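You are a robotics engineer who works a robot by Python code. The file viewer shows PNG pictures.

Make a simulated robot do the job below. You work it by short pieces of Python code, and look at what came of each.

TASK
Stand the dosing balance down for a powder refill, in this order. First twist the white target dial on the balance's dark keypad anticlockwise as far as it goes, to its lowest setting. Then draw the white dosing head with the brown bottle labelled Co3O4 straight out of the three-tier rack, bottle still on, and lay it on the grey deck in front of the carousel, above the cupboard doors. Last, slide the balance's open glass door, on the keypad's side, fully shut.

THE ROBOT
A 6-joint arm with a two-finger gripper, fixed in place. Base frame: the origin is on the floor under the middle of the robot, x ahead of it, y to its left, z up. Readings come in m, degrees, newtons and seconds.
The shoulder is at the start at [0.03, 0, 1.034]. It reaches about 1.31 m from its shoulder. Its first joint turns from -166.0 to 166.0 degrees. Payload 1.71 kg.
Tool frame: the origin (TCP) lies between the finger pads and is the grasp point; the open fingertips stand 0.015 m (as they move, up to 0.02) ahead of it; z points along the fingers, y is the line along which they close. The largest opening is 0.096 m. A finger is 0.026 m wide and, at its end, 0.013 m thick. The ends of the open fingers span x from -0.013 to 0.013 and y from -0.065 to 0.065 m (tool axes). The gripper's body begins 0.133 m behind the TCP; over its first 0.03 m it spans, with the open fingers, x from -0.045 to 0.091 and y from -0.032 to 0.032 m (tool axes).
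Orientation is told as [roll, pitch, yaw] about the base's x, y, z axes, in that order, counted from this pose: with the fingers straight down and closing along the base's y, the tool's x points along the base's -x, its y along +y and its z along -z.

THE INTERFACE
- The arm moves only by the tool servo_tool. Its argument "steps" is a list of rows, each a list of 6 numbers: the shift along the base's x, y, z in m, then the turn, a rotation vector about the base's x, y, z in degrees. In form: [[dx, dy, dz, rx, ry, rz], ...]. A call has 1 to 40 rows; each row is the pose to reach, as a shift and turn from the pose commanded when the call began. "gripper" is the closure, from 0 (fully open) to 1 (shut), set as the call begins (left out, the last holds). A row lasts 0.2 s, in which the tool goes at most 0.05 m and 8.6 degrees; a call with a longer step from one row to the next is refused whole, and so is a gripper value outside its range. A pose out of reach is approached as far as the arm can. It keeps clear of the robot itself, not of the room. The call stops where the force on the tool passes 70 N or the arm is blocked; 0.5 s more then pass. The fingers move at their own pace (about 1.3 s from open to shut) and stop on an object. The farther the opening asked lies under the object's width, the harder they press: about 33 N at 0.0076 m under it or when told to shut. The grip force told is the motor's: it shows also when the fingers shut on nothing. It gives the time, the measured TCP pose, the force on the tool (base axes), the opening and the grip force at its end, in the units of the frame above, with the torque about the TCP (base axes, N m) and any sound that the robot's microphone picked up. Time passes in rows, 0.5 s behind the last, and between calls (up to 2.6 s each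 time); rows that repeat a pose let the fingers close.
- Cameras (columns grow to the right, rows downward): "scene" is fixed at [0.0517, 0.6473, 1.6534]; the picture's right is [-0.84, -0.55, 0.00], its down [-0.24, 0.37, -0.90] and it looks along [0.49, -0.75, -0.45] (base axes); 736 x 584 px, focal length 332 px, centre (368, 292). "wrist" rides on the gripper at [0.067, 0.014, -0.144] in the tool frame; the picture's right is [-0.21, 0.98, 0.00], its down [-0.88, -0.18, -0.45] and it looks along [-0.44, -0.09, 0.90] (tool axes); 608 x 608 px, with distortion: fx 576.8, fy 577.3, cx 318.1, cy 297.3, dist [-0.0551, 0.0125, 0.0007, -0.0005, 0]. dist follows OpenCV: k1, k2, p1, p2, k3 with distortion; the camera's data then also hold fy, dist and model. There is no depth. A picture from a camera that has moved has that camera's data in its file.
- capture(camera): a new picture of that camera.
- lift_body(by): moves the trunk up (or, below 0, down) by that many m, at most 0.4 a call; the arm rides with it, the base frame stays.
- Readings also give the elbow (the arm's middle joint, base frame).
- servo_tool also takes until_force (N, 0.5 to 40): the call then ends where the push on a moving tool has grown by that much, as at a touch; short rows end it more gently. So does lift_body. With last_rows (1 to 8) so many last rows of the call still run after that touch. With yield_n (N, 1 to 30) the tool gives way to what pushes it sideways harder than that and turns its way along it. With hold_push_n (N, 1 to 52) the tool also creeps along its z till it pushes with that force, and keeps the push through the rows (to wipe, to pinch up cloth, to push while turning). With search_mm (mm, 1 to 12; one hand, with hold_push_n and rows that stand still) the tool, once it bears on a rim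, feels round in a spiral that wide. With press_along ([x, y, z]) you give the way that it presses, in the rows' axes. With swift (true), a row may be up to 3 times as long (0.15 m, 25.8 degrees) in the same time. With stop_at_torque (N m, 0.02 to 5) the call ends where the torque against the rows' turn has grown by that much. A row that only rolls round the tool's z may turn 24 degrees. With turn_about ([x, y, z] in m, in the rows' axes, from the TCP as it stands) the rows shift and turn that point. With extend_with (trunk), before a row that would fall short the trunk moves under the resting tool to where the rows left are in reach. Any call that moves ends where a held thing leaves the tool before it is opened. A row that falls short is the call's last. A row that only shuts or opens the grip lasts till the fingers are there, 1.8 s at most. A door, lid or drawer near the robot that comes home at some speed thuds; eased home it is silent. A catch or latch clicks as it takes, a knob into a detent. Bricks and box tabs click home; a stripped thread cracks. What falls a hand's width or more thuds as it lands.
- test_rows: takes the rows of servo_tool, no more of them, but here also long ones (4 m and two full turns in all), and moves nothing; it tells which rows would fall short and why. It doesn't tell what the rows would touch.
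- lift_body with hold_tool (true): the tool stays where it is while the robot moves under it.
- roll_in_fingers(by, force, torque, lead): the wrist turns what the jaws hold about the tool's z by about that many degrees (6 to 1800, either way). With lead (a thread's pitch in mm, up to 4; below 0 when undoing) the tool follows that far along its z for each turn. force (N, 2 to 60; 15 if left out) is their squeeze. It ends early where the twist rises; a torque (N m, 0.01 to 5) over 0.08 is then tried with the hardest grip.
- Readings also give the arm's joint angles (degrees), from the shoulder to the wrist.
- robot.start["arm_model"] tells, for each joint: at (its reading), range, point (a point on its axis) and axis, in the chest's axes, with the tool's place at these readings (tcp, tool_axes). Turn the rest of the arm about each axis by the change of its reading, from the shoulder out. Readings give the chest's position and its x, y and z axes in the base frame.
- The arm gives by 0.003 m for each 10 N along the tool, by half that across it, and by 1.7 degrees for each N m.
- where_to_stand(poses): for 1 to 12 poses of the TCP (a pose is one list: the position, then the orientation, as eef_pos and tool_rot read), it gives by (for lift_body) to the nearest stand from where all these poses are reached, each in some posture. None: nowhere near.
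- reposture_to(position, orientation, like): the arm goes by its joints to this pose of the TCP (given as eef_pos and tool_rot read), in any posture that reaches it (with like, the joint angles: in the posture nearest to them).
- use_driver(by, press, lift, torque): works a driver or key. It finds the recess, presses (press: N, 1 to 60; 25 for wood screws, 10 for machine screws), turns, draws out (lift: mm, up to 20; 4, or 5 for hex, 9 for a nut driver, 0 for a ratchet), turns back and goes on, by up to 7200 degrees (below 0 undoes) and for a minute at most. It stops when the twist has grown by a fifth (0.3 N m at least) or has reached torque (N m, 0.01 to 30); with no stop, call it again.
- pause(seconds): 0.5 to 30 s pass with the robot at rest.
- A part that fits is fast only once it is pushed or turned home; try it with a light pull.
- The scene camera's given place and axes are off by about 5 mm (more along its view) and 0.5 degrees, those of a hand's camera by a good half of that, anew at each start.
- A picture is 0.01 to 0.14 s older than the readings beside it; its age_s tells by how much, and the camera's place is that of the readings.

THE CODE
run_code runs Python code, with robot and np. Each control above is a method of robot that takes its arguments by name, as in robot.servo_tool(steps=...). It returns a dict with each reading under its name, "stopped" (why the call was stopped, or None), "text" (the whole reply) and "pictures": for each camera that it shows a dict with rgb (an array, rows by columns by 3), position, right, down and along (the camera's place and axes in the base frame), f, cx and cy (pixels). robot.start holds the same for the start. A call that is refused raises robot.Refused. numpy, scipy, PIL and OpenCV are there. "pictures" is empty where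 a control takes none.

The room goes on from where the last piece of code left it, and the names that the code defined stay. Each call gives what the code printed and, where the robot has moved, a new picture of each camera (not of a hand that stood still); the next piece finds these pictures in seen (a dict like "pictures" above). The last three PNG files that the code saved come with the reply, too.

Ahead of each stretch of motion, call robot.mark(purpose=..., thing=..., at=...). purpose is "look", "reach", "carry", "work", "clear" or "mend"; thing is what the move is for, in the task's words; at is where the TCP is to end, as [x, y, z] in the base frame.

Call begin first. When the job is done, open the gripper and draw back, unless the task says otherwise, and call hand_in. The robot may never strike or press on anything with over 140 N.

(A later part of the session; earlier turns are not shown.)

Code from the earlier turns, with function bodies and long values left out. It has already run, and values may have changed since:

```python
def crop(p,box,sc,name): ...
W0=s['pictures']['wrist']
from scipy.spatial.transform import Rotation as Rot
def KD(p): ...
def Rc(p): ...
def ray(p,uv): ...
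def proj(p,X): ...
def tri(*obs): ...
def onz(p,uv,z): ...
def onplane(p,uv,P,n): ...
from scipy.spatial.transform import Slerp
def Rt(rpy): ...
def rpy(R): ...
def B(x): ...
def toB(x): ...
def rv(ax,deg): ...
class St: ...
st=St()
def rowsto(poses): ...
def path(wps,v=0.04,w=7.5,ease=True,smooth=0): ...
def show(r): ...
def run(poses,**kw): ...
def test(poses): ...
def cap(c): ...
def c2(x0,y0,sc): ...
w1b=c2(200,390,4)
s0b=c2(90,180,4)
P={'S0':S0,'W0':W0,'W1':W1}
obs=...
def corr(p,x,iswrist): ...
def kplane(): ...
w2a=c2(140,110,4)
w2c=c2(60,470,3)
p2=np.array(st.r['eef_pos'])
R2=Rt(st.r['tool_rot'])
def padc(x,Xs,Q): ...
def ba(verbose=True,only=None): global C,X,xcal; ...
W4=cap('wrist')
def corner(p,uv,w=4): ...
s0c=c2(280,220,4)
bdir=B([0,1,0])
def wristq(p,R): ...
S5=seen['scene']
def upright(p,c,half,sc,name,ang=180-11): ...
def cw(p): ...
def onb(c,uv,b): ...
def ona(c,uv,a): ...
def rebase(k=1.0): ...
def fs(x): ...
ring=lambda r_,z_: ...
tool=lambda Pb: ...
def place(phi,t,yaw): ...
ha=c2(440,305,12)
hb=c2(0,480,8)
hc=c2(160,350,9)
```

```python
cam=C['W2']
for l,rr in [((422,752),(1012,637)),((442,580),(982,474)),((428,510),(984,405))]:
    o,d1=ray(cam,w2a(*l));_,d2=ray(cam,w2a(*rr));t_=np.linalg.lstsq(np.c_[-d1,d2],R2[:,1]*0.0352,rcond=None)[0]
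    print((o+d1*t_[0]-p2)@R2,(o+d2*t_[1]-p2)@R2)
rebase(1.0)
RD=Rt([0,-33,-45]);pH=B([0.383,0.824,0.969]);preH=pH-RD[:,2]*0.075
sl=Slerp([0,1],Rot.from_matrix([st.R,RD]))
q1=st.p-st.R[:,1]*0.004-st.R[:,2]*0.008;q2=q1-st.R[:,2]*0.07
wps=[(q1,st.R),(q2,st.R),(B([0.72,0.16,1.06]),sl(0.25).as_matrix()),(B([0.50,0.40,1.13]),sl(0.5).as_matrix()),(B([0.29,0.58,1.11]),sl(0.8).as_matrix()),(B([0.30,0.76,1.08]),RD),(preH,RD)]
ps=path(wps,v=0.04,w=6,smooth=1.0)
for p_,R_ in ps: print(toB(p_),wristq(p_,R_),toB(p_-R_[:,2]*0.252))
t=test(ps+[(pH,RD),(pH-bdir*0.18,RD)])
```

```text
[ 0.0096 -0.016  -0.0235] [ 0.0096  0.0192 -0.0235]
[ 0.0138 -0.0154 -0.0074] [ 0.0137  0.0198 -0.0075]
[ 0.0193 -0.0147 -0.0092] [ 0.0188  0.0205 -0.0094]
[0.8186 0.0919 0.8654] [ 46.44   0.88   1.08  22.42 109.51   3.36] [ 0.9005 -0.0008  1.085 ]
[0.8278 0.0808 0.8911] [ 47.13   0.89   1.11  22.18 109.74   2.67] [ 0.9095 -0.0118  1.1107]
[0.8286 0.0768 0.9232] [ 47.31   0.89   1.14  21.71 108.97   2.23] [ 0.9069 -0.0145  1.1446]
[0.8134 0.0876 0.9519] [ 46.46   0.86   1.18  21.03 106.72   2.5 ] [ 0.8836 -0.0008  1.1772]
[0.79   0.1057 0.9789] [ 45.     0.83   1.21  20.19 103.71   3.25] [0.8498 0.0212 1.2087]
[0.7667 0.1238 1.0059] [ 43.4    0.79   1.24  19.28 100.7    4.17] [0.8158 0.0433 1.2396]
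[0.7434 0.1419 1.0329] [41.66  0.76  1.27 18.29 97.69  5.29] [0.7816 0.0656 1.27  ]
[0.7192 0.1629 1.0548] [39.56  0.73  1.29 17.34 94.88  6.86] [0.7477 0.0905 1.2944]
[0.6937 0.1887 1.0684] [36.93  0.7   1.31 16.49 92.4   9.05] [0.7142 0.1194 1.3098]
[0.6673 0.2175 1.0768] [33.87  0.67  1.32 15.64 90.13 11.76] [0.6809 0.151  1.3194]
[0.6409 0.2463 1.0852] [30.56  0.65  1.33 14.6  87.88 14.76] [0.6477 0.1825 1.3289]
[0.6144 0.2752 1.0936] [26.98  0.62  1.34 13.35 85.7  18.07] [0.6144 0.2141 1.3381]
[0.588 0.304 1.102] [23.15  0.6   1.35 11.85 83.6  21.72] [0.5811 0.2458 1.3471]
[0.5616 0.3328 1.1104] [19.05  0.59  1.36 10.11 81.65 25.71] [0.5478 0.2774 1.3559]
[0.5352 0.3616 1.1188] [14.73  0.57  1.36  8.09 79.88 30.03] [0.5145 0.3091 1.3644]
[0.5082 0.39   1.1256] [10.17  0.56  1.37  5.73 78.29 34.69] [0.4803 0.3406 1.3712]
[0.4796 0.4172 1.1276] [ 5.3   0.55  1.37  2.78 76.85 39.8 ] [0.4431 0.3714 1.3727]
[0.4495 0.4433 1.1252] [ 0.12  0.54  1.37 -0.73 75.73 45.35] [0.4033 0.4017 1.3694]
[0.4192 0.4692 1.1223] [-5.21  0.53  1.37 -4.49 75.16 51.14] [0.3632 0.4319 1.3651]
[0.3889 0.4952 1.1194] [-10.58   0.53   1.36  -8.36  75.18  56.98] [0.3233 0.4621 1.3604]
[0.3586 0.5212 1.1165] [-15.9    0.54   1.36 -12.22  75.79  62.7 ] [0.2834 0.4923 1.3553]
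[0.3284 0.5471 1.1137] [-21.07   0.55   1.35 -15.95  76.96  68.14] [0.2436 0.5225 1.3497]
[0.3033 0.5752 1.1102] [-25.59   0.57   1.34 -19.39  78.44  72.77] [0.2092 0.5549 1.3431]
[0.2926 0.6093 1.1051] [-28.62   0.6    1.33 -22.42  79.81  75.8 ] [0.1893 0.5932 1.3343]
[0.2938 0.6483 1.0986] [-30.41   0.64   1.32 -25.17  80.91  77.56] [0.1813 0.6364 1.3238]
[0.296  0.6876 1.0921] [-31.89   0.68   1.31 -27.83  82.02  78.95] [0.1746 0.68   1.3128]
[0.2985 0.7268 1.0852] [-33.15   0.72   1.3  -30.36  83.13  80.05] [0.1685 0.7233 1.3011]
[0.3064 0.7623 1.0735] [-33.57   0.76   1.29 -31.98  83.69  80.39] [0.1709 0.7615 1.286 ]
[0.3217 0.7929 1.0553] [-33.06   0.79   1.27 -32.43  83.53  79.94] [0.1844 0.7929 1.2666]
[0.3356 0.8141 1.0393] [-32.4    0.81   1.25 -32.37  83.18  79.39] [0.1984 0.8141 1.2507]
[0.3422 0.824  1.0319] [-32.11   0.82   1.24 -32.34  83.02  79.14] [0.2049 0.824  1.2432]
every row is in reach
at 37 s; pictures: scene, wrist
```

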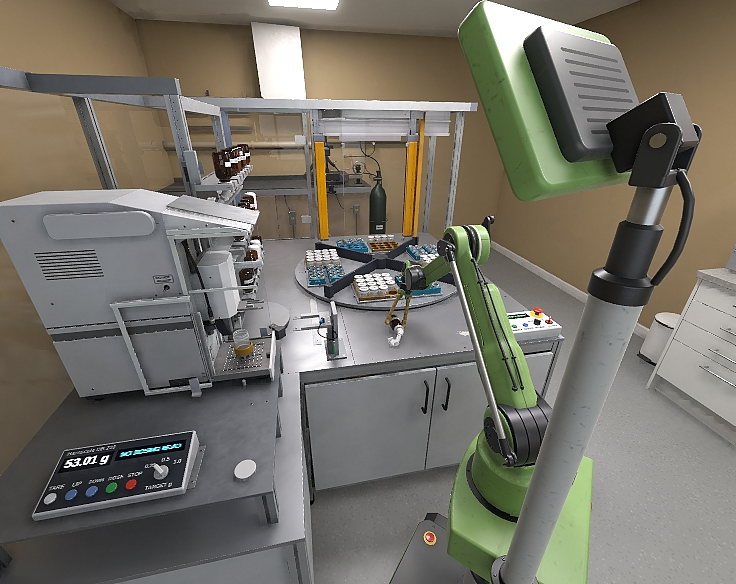

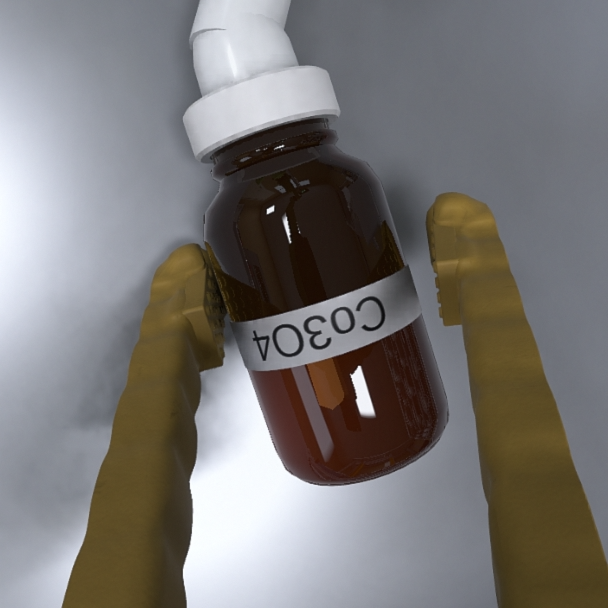

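```python
y_,z_=st.R[:,1],st.R[:,2]
robot.mark(purpose='clear',thing='dosing head with the Co3O4 bottle',at=list(map(float,q2)))
r=run([(st.p-y_*a-z_*b,st.R) for a,b in[(.002,.004),(.004,.013),(.004,.03),(.004,.054),(.004,.078)]],gripper=0.27)
wps=[(B([0.72,0.15,1.06]),sl(0.25).as_matrix()),(B([0.50,0.38,1.13]),sl(0.45).as_matrix()),(B([0.28,0.57,1.11]),sl(0.72).as_matrix()),(B([0.30,0.76,1.08]),RD),(preH,RD)]
ps=path(wps,v=0.042,w=6,smooth=1.0);t=test(ps)
if 'every row' in t['text'] and not r['stopped']:
    robot.mark(purpose='reach',thing="balance's glass door",at=list(map(float,pH)))
    r=run(ps,gripper=0.53)
```

```text
time_s: 38.8
eef_pos: [0.6432, -0.5423, 0.9213]
tool_rot: [23.1, 19.2, -41.8]
contact_force: [1.4, 0.1, 1.3]
ft_torque: [-0.02, 0.02, -0.02]
opening: 0.07
finger_force: 0.0
joint angles: [48.7, 49.2, 0.0, 117.0, 22.7, 109.7, 0.8]
elbow: [0.2782, -0.2832, 1.3587]
joints allow a turn about the tool's z of: [170.0, -170.0]
trunk travel left (down, up): [-0.201, 0.189]
chest position: [0.0169, -0.0003, 1.0329]
chest axes: [[0.9999, 0.0, -0.0159], [0.0, 1.0, 0.0001], [0.0159, -0.0001, 0.9999]]
bench [0.8383 0.0713 0.9213] err [ 0.0019  0.0038 -0.0002]
every row is in reach
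time_s: 45.1
eef_pos: [0.8255, 0.338, 1.0295]
tool_rot: [0.2, -32.8, -45.1]
contact_force: [0.3, 0.6, -0.4]
ft_torque: [-0.02, 0.01, -0.02]
opening: 0.0452
finger_force: 0.1
joint angles: [-32.6, 35.0, 0.0, 114.3, -32.7, 82.5, 80.0]
elbow: [0.2705, 0.1547, 1.4459]
joints allow a turn about the tool's z of: [90.0, -250.0]
trunk travel left (down, up): [-0.201, 0.189]
chest position: [0.0167, -0.0002, 1.033]
chest axes: [[0.9999, 0.0, -0.0157], [0.0, 1.0, 0.0001], [0.0157, -0.0001, 0.9999]]
bench [0.3447 0.8227 1.0295] err [ 0.0009 -0.0027 -0.0024]
at 45 s; pictures: scene, wrist
```

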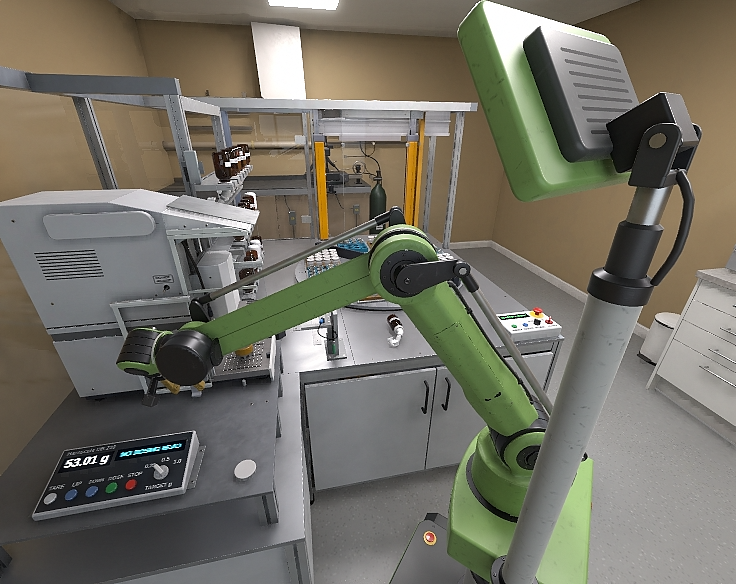

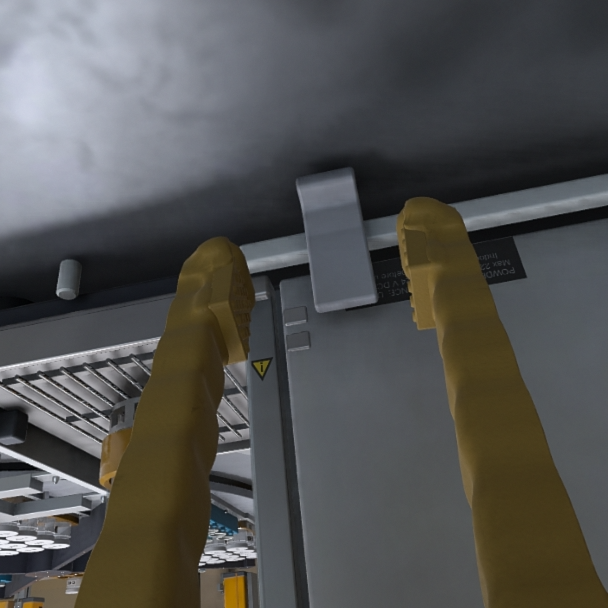

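```python
W10=cap('wrist');P['W10']=W10;S10=seen['scene']
crop(W10,(220,150,420,400),5,'a.png')
crop(W10,(30,240,110,320),8,'b.png')
c10=cw(W10)
for n in['pin','warn','hdlT1','hdlT2']: print(n,proj(c10,X[n]))
print(proj(c10,B([0.3872,0.8126,0.9509])))
```

```text
{'eef_pos': None, 'tool_rot': None, 'time_s': None}
pin [ 61.7718 291.729 ]
warn [257.0393 365.0546]
hdlT1 [311.7332 309.1853]
hdlT2 [371.6649 299.2726]
[291.5966 177.5142]
at 45 s; pictures: a.png, b.png
```

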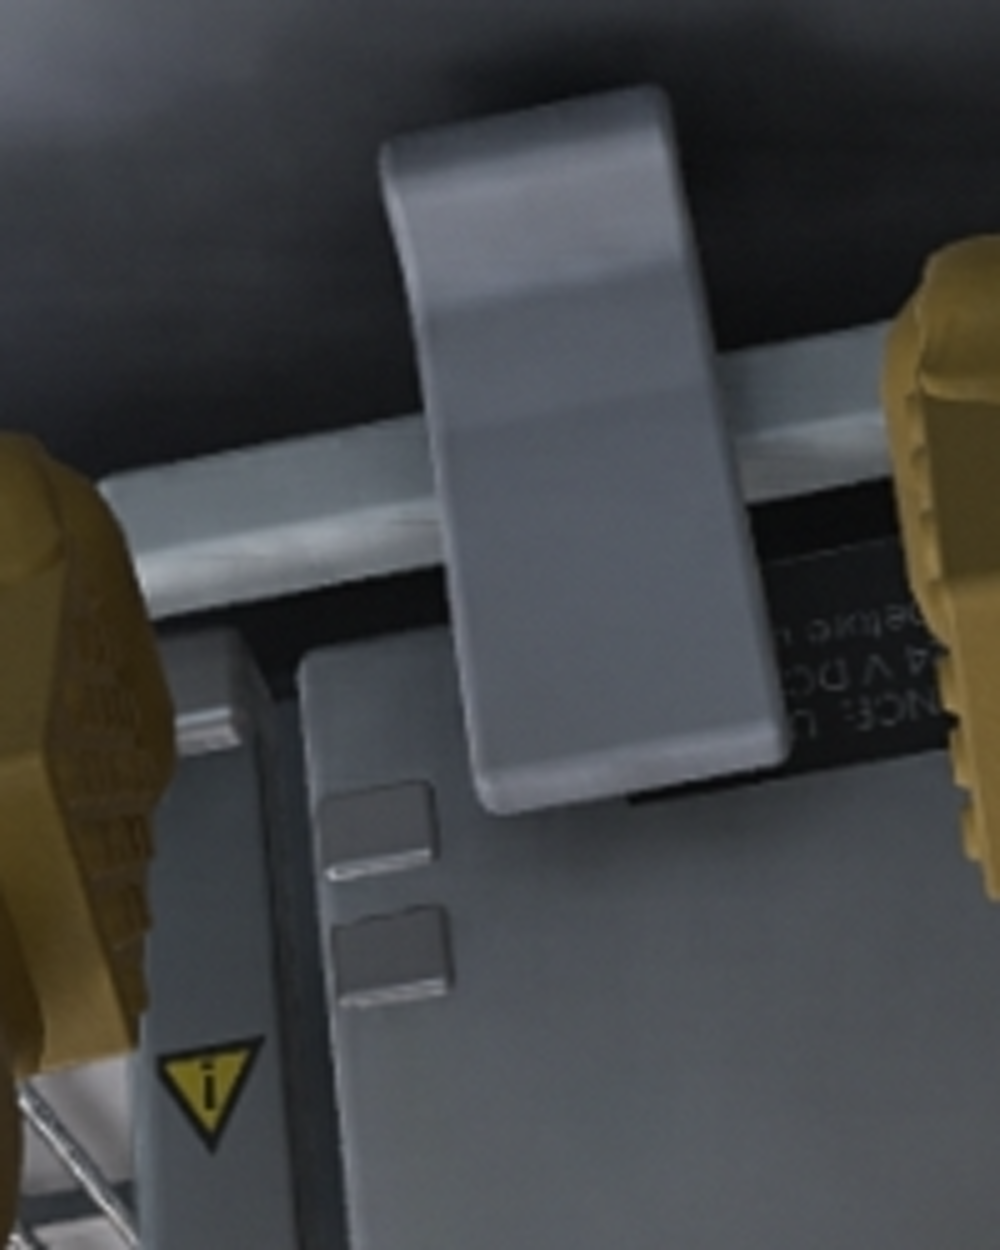

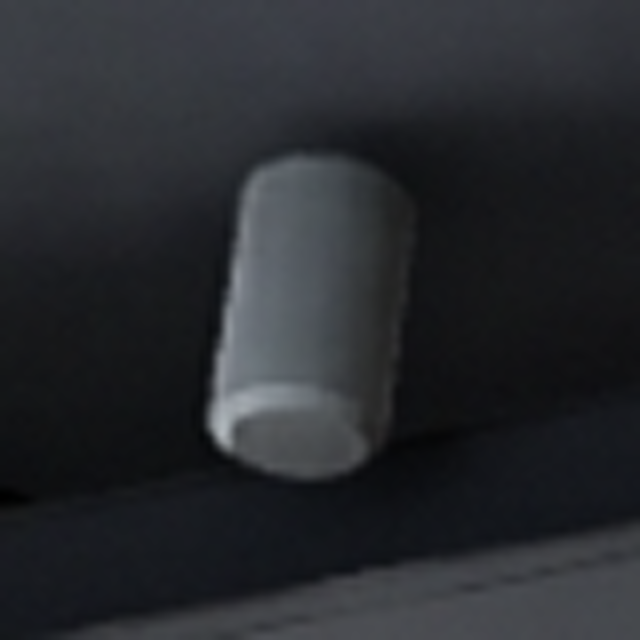

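```python
ta=c2(220,150,5);tb=c2(30,240,8)
obs['pin']['W10']=tb(298,440);obs['warn']['W10']=ta(210,1083);obs['hdlT1']['W10']=ta(485,803);obs['hdlT2']['W10']=ta(789,750)
obs['lipLb']={'W0':ha(436,175),'W4':hb(552,97),'W2':w2c(943,131),'W10':ta(381,148),'W1':w1b(663,127)}
obs['lipRb']={'W4':hb(836,220),'W2':w2c(1043,114),'W10':ta(664,84),'W1':w1b(773,107)}
obs['railB']={'W0':ha(158,222),'W2':w2c(835,250),'W1':w1b(545,256),'W10':ta(100,481)}
obs['sq']={'W1':w1b(686,466),'W10':ta(451,984)}
extra=[padc,lambda x,Xs,Q:[(Xs[n][2]-0.82)/0.002 for n in('dk1','dk2')]]
obs['dk1']={'S0':s0c(79,610),'W0':(223.5,292.5)};obs['dk2']={'S0':s0c(370,556),'W0':(35,204.3)}
ba(True,['pin','warn','hdlT1','hdlT2','lipLb','lipRb','railB','h1','h2','fl','fl2','dk1','dk2','kTR'])
p10=np.array(st.r['eef_pos']);R10=Rt(st.r['tool_rot'])
mountP=(C['W2']['position']-p2)@R2;mountR=R2.T@Rc(C['W2'])
Rtrue=Rc(C['W10'])@mountR.T;ptrue=C['W10']['position']-Rtrue@mountP
print(mountP,'tool by camera',toB(ptrue),rpy(Rtrue),'read',toB(p10),'book',toB(st.p))
print('pin foot',ona(C['W10'],tb(325,155),toB(X['pin'])[0]-0.004))
zr=X['railB'][2];A_=toB(onz(C['W10'],ta(100,481),zr));B_=toB(onz(C['W10'],(607,174),zr));print('rail',A_,B_,np.degrees(np.arctan2(B_[0]-A_[0],B_[1]-A_[1])))
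```

```text
scene [ 0.0032  0.002  -0.0016] [ 0.0486  0.1876 -0.2236] wrist [-0.0015  0.0012 -0.0004] [-0.367  -0.0459  0.0677] sd [0.0009 0.0014 0.0018] [0.1368 0.1106 0.1502]
kTR [0.2163 0.7843 0.9948] [0.0009 0.0011 0.0021] {'W0': 0.3, 'W1': 0.3, 'S0': 0.4, 'W2': 0.0, 'W4': 0.1}
fl [0.2107 0.7638 0.9471] [0.001  0.0012 0.0023] {'W0': 0.2, 'W1': 0.1, 'S0': 0.3}
pin [0.417  0.6955 0.9646] [0.0011 0.0013 0.002 ] {'W0': 0.4, 'W1': 0.8, 'W2': 0.4, 'W10': 0.8}
warn [0.4206 0.7853 1.0173] [0.0011 0.0013 0.002 ] {'W0': 0.3, 'W1': 0.3, 'W10': 0.1}
h1 [0.3333 0.6677 0.9452] [0.0017 0.0013 0.0033] {'W0': 0.1, 'S0': 0.2}
hdlT1 [0.4004 0.813  1.0078] [0.0011 0.0013 0.002 ] {'W0': 0.9, 'W1': 0.3, 'W2': 0.0, 'W10': 0.1}
hdlT2 [0.4003 0.8363 1.0084] [0.0011 0.0013 0.002 ] {'W0': 0.1, 'W1': 0.5, 'W2': 0.4, 'W10': 0.4}
h2 [0.3353 0.6264 0.9443] [0.0017 0.0013 0.0034] {'W0': 0.1, 'S0': 0.1}
fl2 [0.1019 0.7637 0.9459] [0.0009 0.0018 0.0037] {'W1': 0.1, 'W2': 0.1}
lipLb [0.3874 0.8131 0.9523] [0.0011 0.0013 0.0021] {'W0': 0.1, 'W4': 0.1, 'W2': 0.4, 'W10': 0.3, 'W1': 0.1}
lipRb [0.3879 0.8368 0.9515] [0.0013 0.0015 0.0022] {'W4': 0.4, 'W2': 0.1, 'W10': 0.3, 'W1': 0.2}
railB [0.4028 0.7836 0.9686] [0.0011 0.0013 0.002 ] {'W0': 0.2, 'W2': 0.4, 'W1': 0.1, 'W10': 0.2}
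dk1 [0.5981 0.5396 0.8199] [0.0024 0.0017 0.0019] {'S0': 0.6, 'W0': 0.2}
dk2 [0.6226 0.2484 0.8199] [0.0025 0.0023 0.0019] {'S0': 0.3, 'W0': 0.1}
[ 0.0657  0.0136 -0.1459] tool by camera [0.3444 0.8213 1.0294] [  0.2595 -32.8766 -45.0673] read [0.3447 0.8227 1.0295] book [0.3422 0.824  1.0319]
pin foot [0.413  0.6978 0.9479]
rail [0.4027 0.7837 0.9686] [0.4037 0.9382 0.9686] 0.364970122498766
at 45 s; pictures: none, as the robot has not moved
```

```python
st.p=(ptrue+p10)/2
pH=B([0.382,0.8248,0.970])
robot.mark(purpose='reach',thing="balance's glass door",at=list(map(float,pH)))
r=run(path([(pH,RD)],v=0.008),until_force=4)
if not r['stopped']:
    W11=cap('wrist');crop(W11,(160,120,500,460),3,'a.png')
    r=run([(st.p,st.R)],gripper=0.80)
```

```text
time_s: 48.6
eef_pos: [0.8544, 0.3163, 0.9737]
tool_rot: [0.3, -32.8, -45.1]
contact_force: [-0.2, -0.7, -0.6]
ft_torque: [0.0, -0.05, -0.01]
opening: 0.0452
finger_force: 0.1
joint angles: [-30.2, 39.3, 0.0, 118.9, -32.4, 81.1, 77.9]
elbow: [0.3048, 0.1594, 1.4209]
joints allow a turn about the tool's z of: [90.0, -250.0]
trunk travel left (down, up): [-0.201, 0.189]
chest position: [0.0168, -0.0001, 1.0329]
chest axes: [[0.9999, 0.0, -0.0158], [0.0, 1.0, -0.0001], [0.0158, 0.0001, 0.9999]]
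bench [0.3805 0.8278 0.9737] err [0.0011 0.0032 0.0037]
{'eef_pos': None, 'tool_rot': None, 'time_s': None}
time_s: 49.8
eef_pos: [0.8535, 0.3157, 0.9731]
tool_rot: [0.1, -33.2, -44.9]
contact_force: [-5.3, -4.1, 0.0]
mean force: [-3.28, -2.56, 0.03]
ft_torque: [0.02, -0.07, 0.01]
opening: 0.024
finger_force: 15.8
joint angles: [-30.3, 39.2, 0.0, 119.1, -32.8, 81.3, 78.0]
elbow: [0.3048, 0.1594, 1.4209]
joints allow a turn about the tool's z of: [90.0, -250.0]
trunk travel left (down, up): [-0.201, 0.189]
chest position: [0.0166, -0.0002, 1.0329]
chest axes: [[0.9999, 0.0, -0.0156], [0.0, 1.0, 0.0001], [0.0156, -0.0001, 0.9999]]
bench [0.3803 0.8267 0.9731] err [0.0002 0.0026 0.0031]
at 50 s; pictures: scene, wrist, a.png
```

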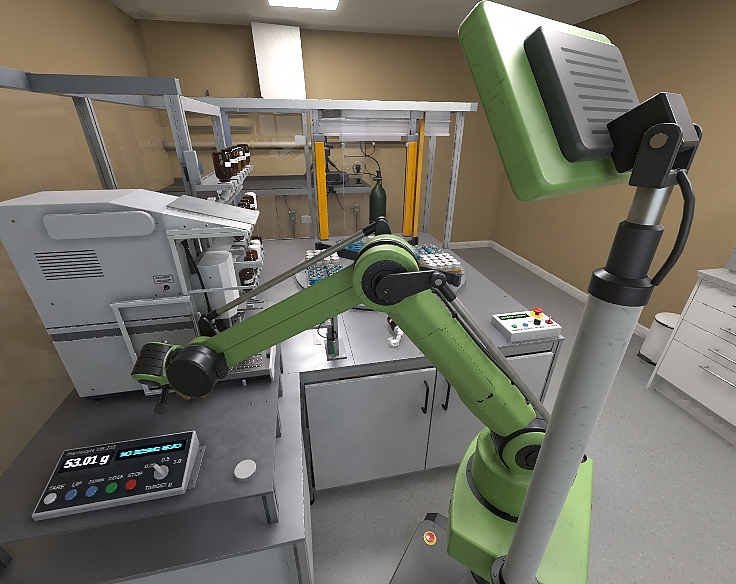

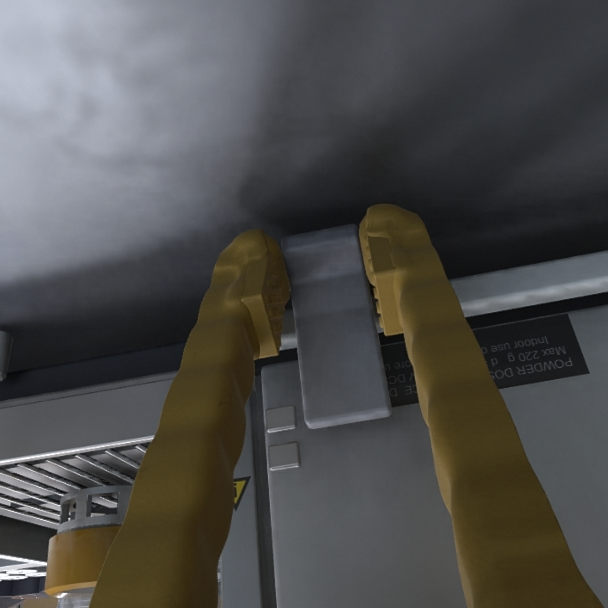

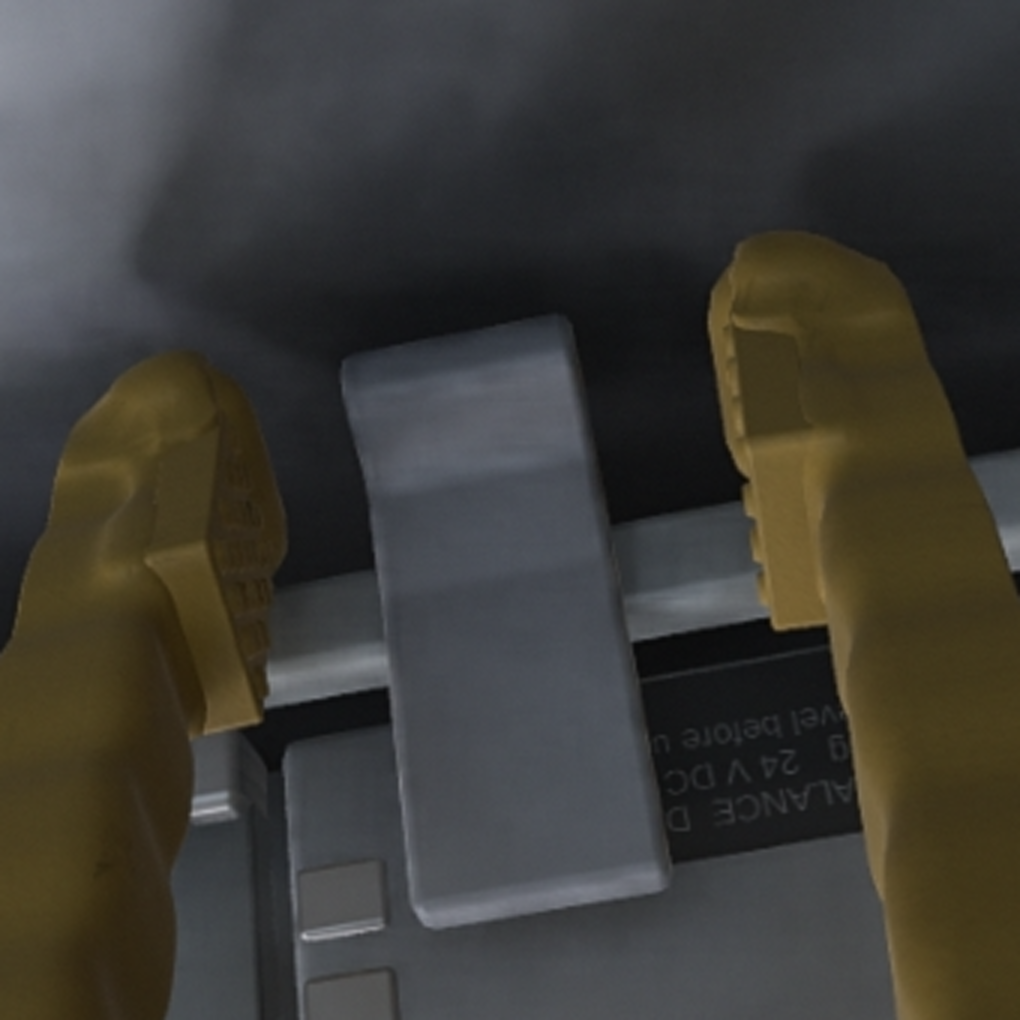

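```python
sd_=B([-0.004,-1,0]);sd_/=np.linalg.norm(sd_);pS=np.array(st.r['eef_pos'])
robot.mark(purpose='work',thing="balance's glass door",at=list(map(float,pS+sd_*0.168)))
ds=list(np.arange(0.005,0.1551,0.005))+list(np.arange(0.1585,0.187,0.0035));print(len(ds))
r=run([(st.p+sd_*d,st.R) for d in ds],until_force=14)
print('travel',(np.array(r['eef_pos'])-pS)@sd_)
```

```text
40
time_s: 57.7
eef_pos: [0.7358, 0.1986, 0.9729]
tool_rot: [0.6, -33.1, -44.9]
contact_force: [2.4, 3.4, 0.1]
ft_torque: [0.16, -0.14, 0.11]
opening: 0.024
finger_force: 15.2
joint angles: [-26.5, 24.0, 0.0, 129.8, -31.9, 78.7, 74.7]
elbow: [0.2107, 0.0924, 1.4882]
joints allow a turn about the tool's z of: [90.0, -240.0]
trunk travel left (down, up): [-0.2, 0.19]
chest position: [0.017, 0.0001, 1.0329]
chest axes: [[0.9999, 0.0, -0.016], [0.0, 1.0, -0.0003], [0.016, 0.0003, 0.9999]]
heard: thud
stopped in row 37: the force on the tool changed by as much as was asked; the commanded pose now lies on the row's line, as far along as the tool got
bench [0.3799 0.6607 0.9729] err [0. 0. 0.]
travel 0.1660290410518607
at 58 s; pictures: scene, wrist
```

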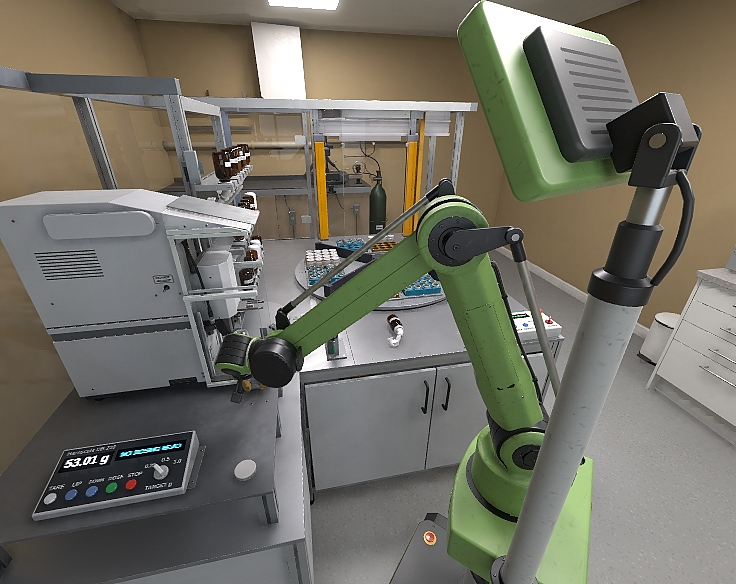

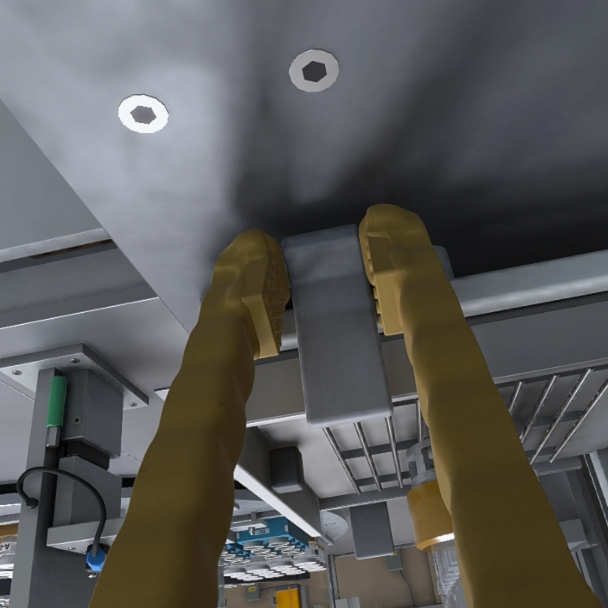

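```python
W12=seen['wrist']
pE=st.p-st.R[:,2]*0.17+B([-0.03,0,0])
robot.mark(purpose='clear',thing="balance's glass door",at=list(map(float,pE)))
r=run([(st.p,st.R)],gripper=0.58)
r=run(path([(pE,st.R)],v=0.03),gripper=0.0)
W13=cap('wrist');S13=cap('scene')
crop(S13,(140,200,320,420),5,'a.png')
crop(S13,(340,270,460,380),8,'b.png')
crop(S13,(25,420,215,525),6,'c.png')
```

```text
time_s: 59.3
eef_pos: [0.7366, 0.1976, 0.9719]
tool_rot: [0.6, -32.9, -44.8]
contact_force: [-0.3, 0.2, -0.5]
mean force: [-0.36, 1.47, 0.27]
ft_torque: [-0.01, 0.04, 0.01]
opening: 0.0398
finger_force: 0.0
joint angles: [-26.4, 24.0, 0.0, 129.8, -31.8, 78.7, 74.5]
elbow: [0.2096, 0.0907, 1.4894]
joints allow a turn about the tool's z of: [90.0, -240.0]
trunk travel left (down, up): [-0.201, 0.189]
chest position: [0.0168, -0.0001, 1.0329]
chest axes: [[0.9999, 0.0, -0.0157], [0.0, 1.0, 0.0], [0.0157, 0.0, 0.9999]]
bench [0.3811 0.6606 0.9719] err [ 0.0008 -0.001  -0.001 ]
time_s: 61.7
eef_pos: [0.6456, 0.283, 1.1142]
tool_rot: [0.4, -33.1, -45.2]
contact_force: [0.5, 0.2, -0.2]
ft_torque: [0.0, -0.01, 0.0]
opening: 0.0955
finger_force: 0.1
joint angles: [-37.4, 12.0, 0.0, 114.0, -33.5, 85.0, 84.1]
elbow: [0.1136, 0.0638, 1.5207]
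joints allow a turn about the tool's z of: [90.0, -250.0]
trunk travel left (down, up): [-0.201, 0.189]
chest position: [0.0165, -0.0001, 1.0329]
chest axes: [[0.9999, 0.0, -0.0155], [0.0, 1.0, -0.0001], [0.0155, 0.0001, 0.9999]]
bench [0.2564 0.6566 1.1142] err [-0.002  -0.0011 -0.0011]
{'eef_pos': None, 'tool_rot': None, 'time_s': None}
{'eef_pos': None, 'tool_rot': None, 'time_s': None}
at 62 s; pictures: scene, wrist, a.png, b.png, c.png
```

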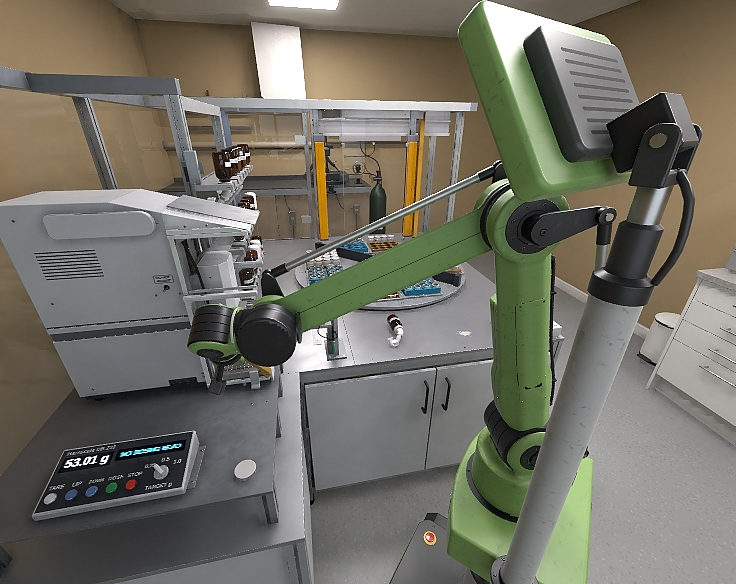

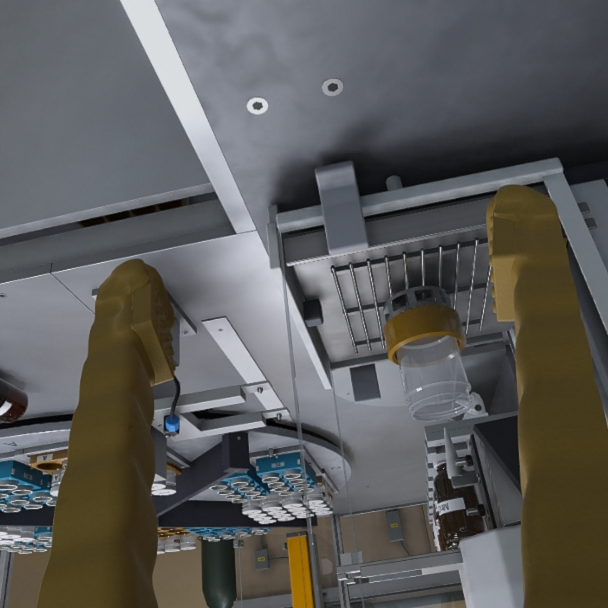

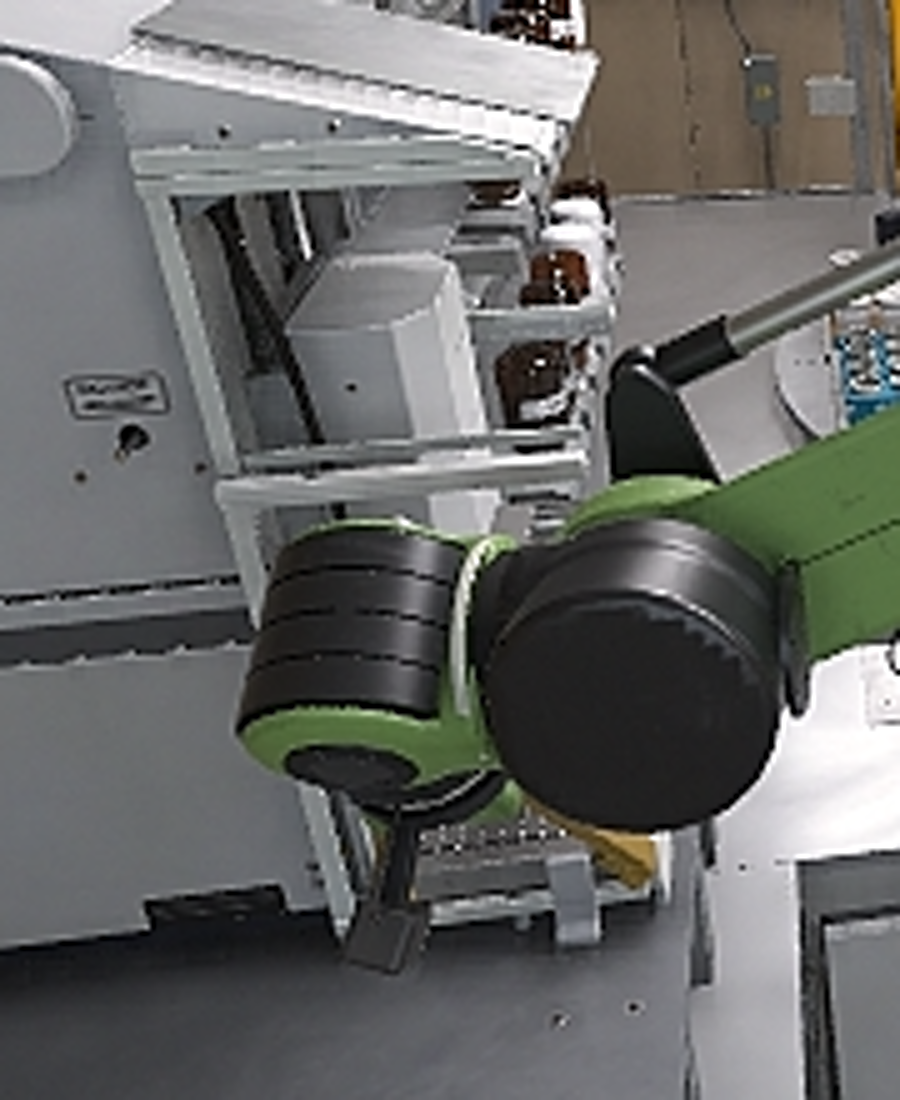

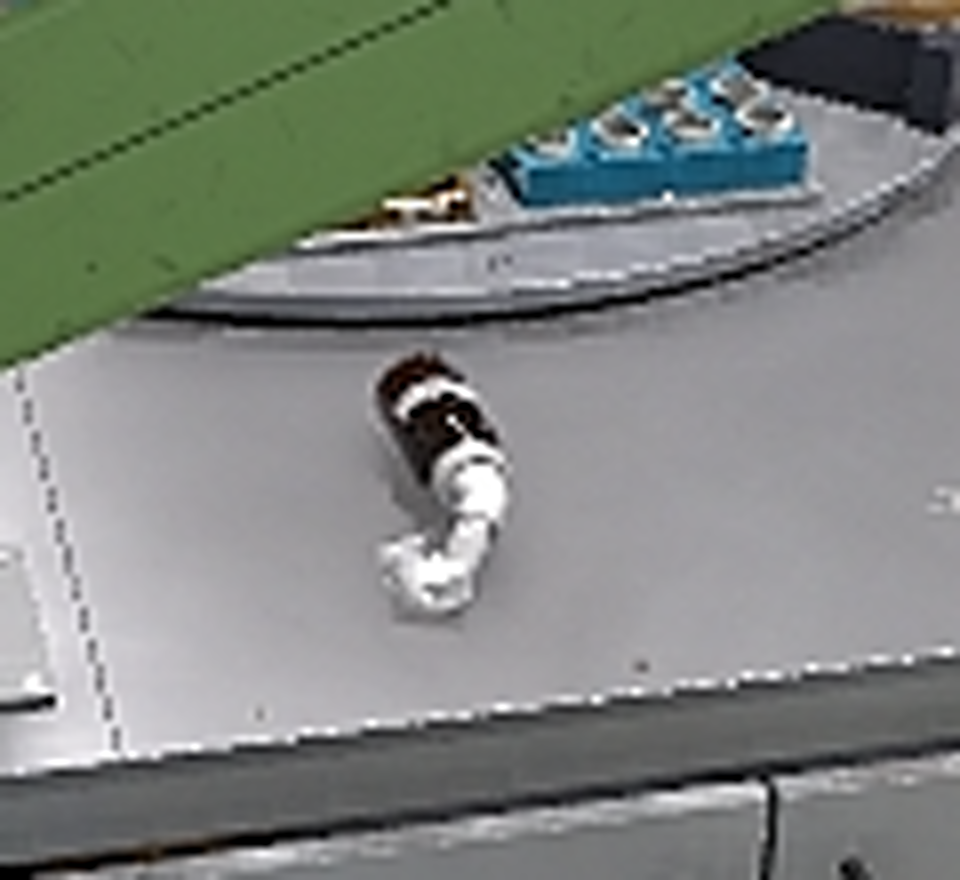

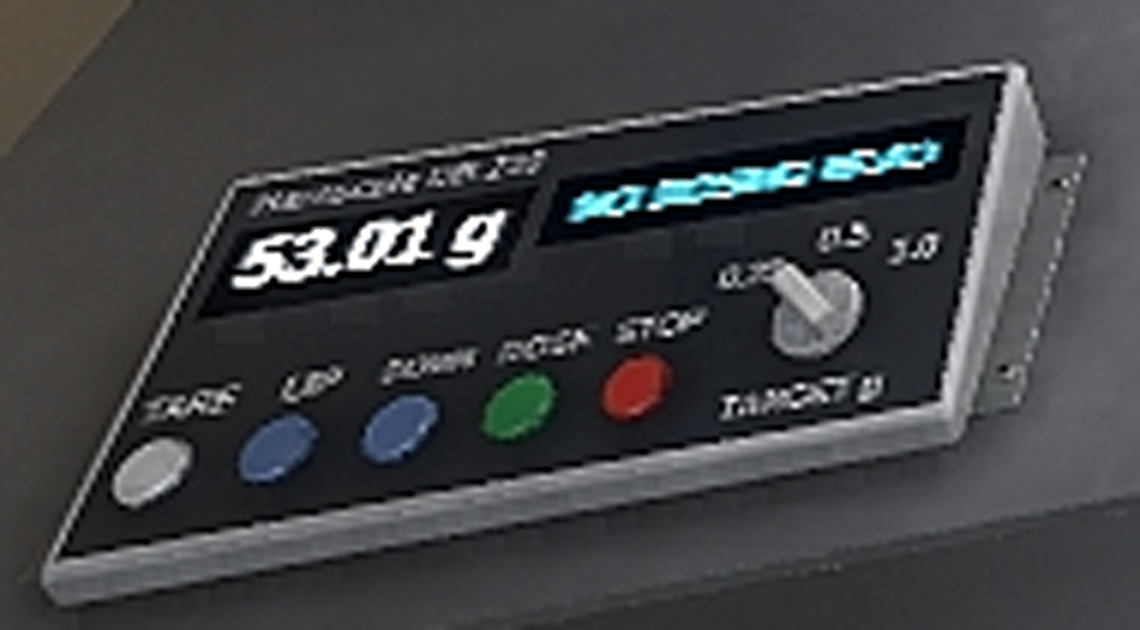

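```python
crop(W13,(240,140,420,320),6,'a.png')
c13=cw(W13)
print('rail end',ona(c13,(277,213),0.4028),'lipL',ona(c13,(314.5,168),0.3874),'pin',ona(c13,(393,183),0.417),'floor corner',ona(c13,(287,265),0.419))
```

```text
rail end [0.4028 0.6194 0.9666] lipL [0.3874 0.6485 0.9504] pin [0.417  0.696  0.9501] floor corner [0.419  0.6195 0.9961]
at 62 s; pictures: a.png
```

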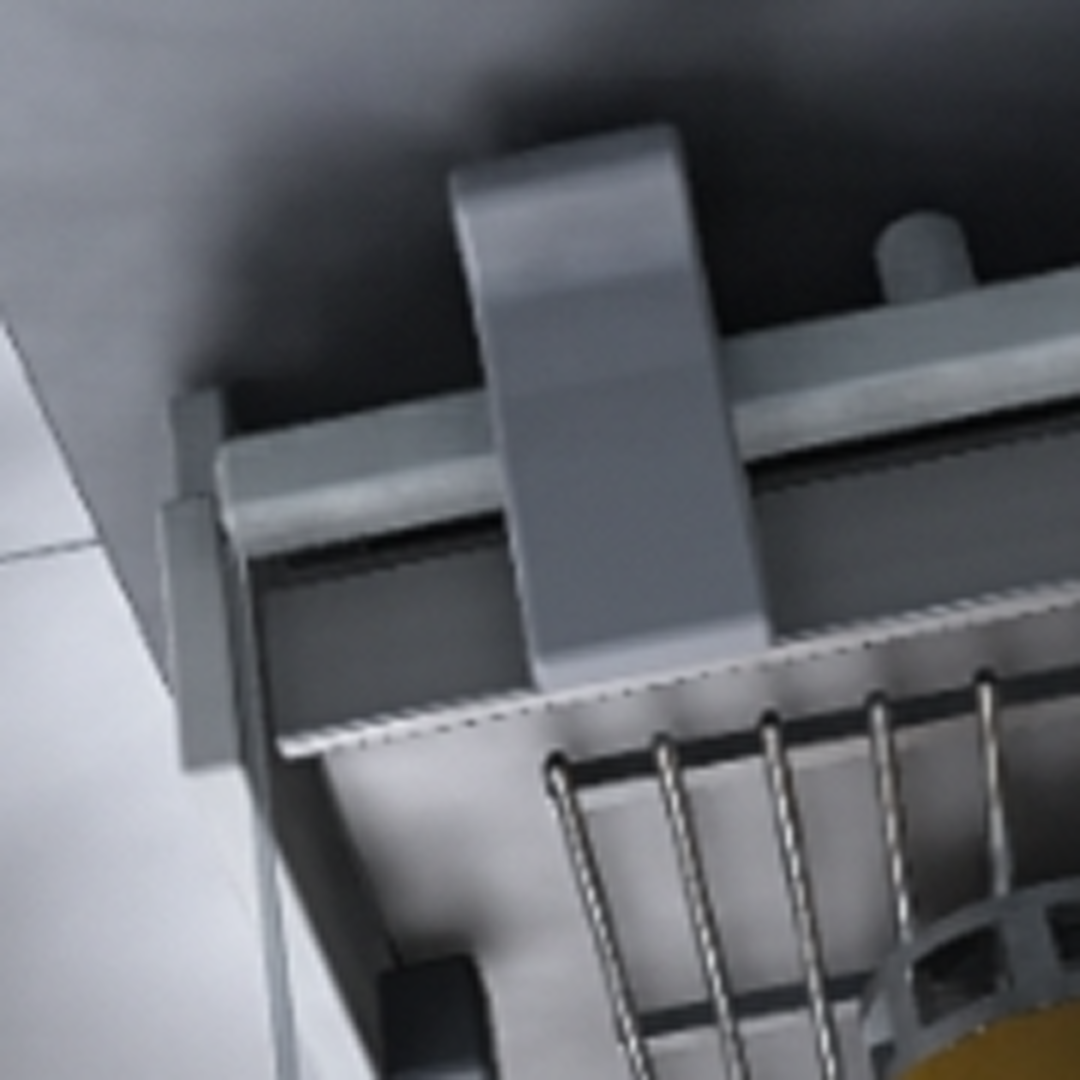

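Request:
hand_in()

```text
Handed in.
```

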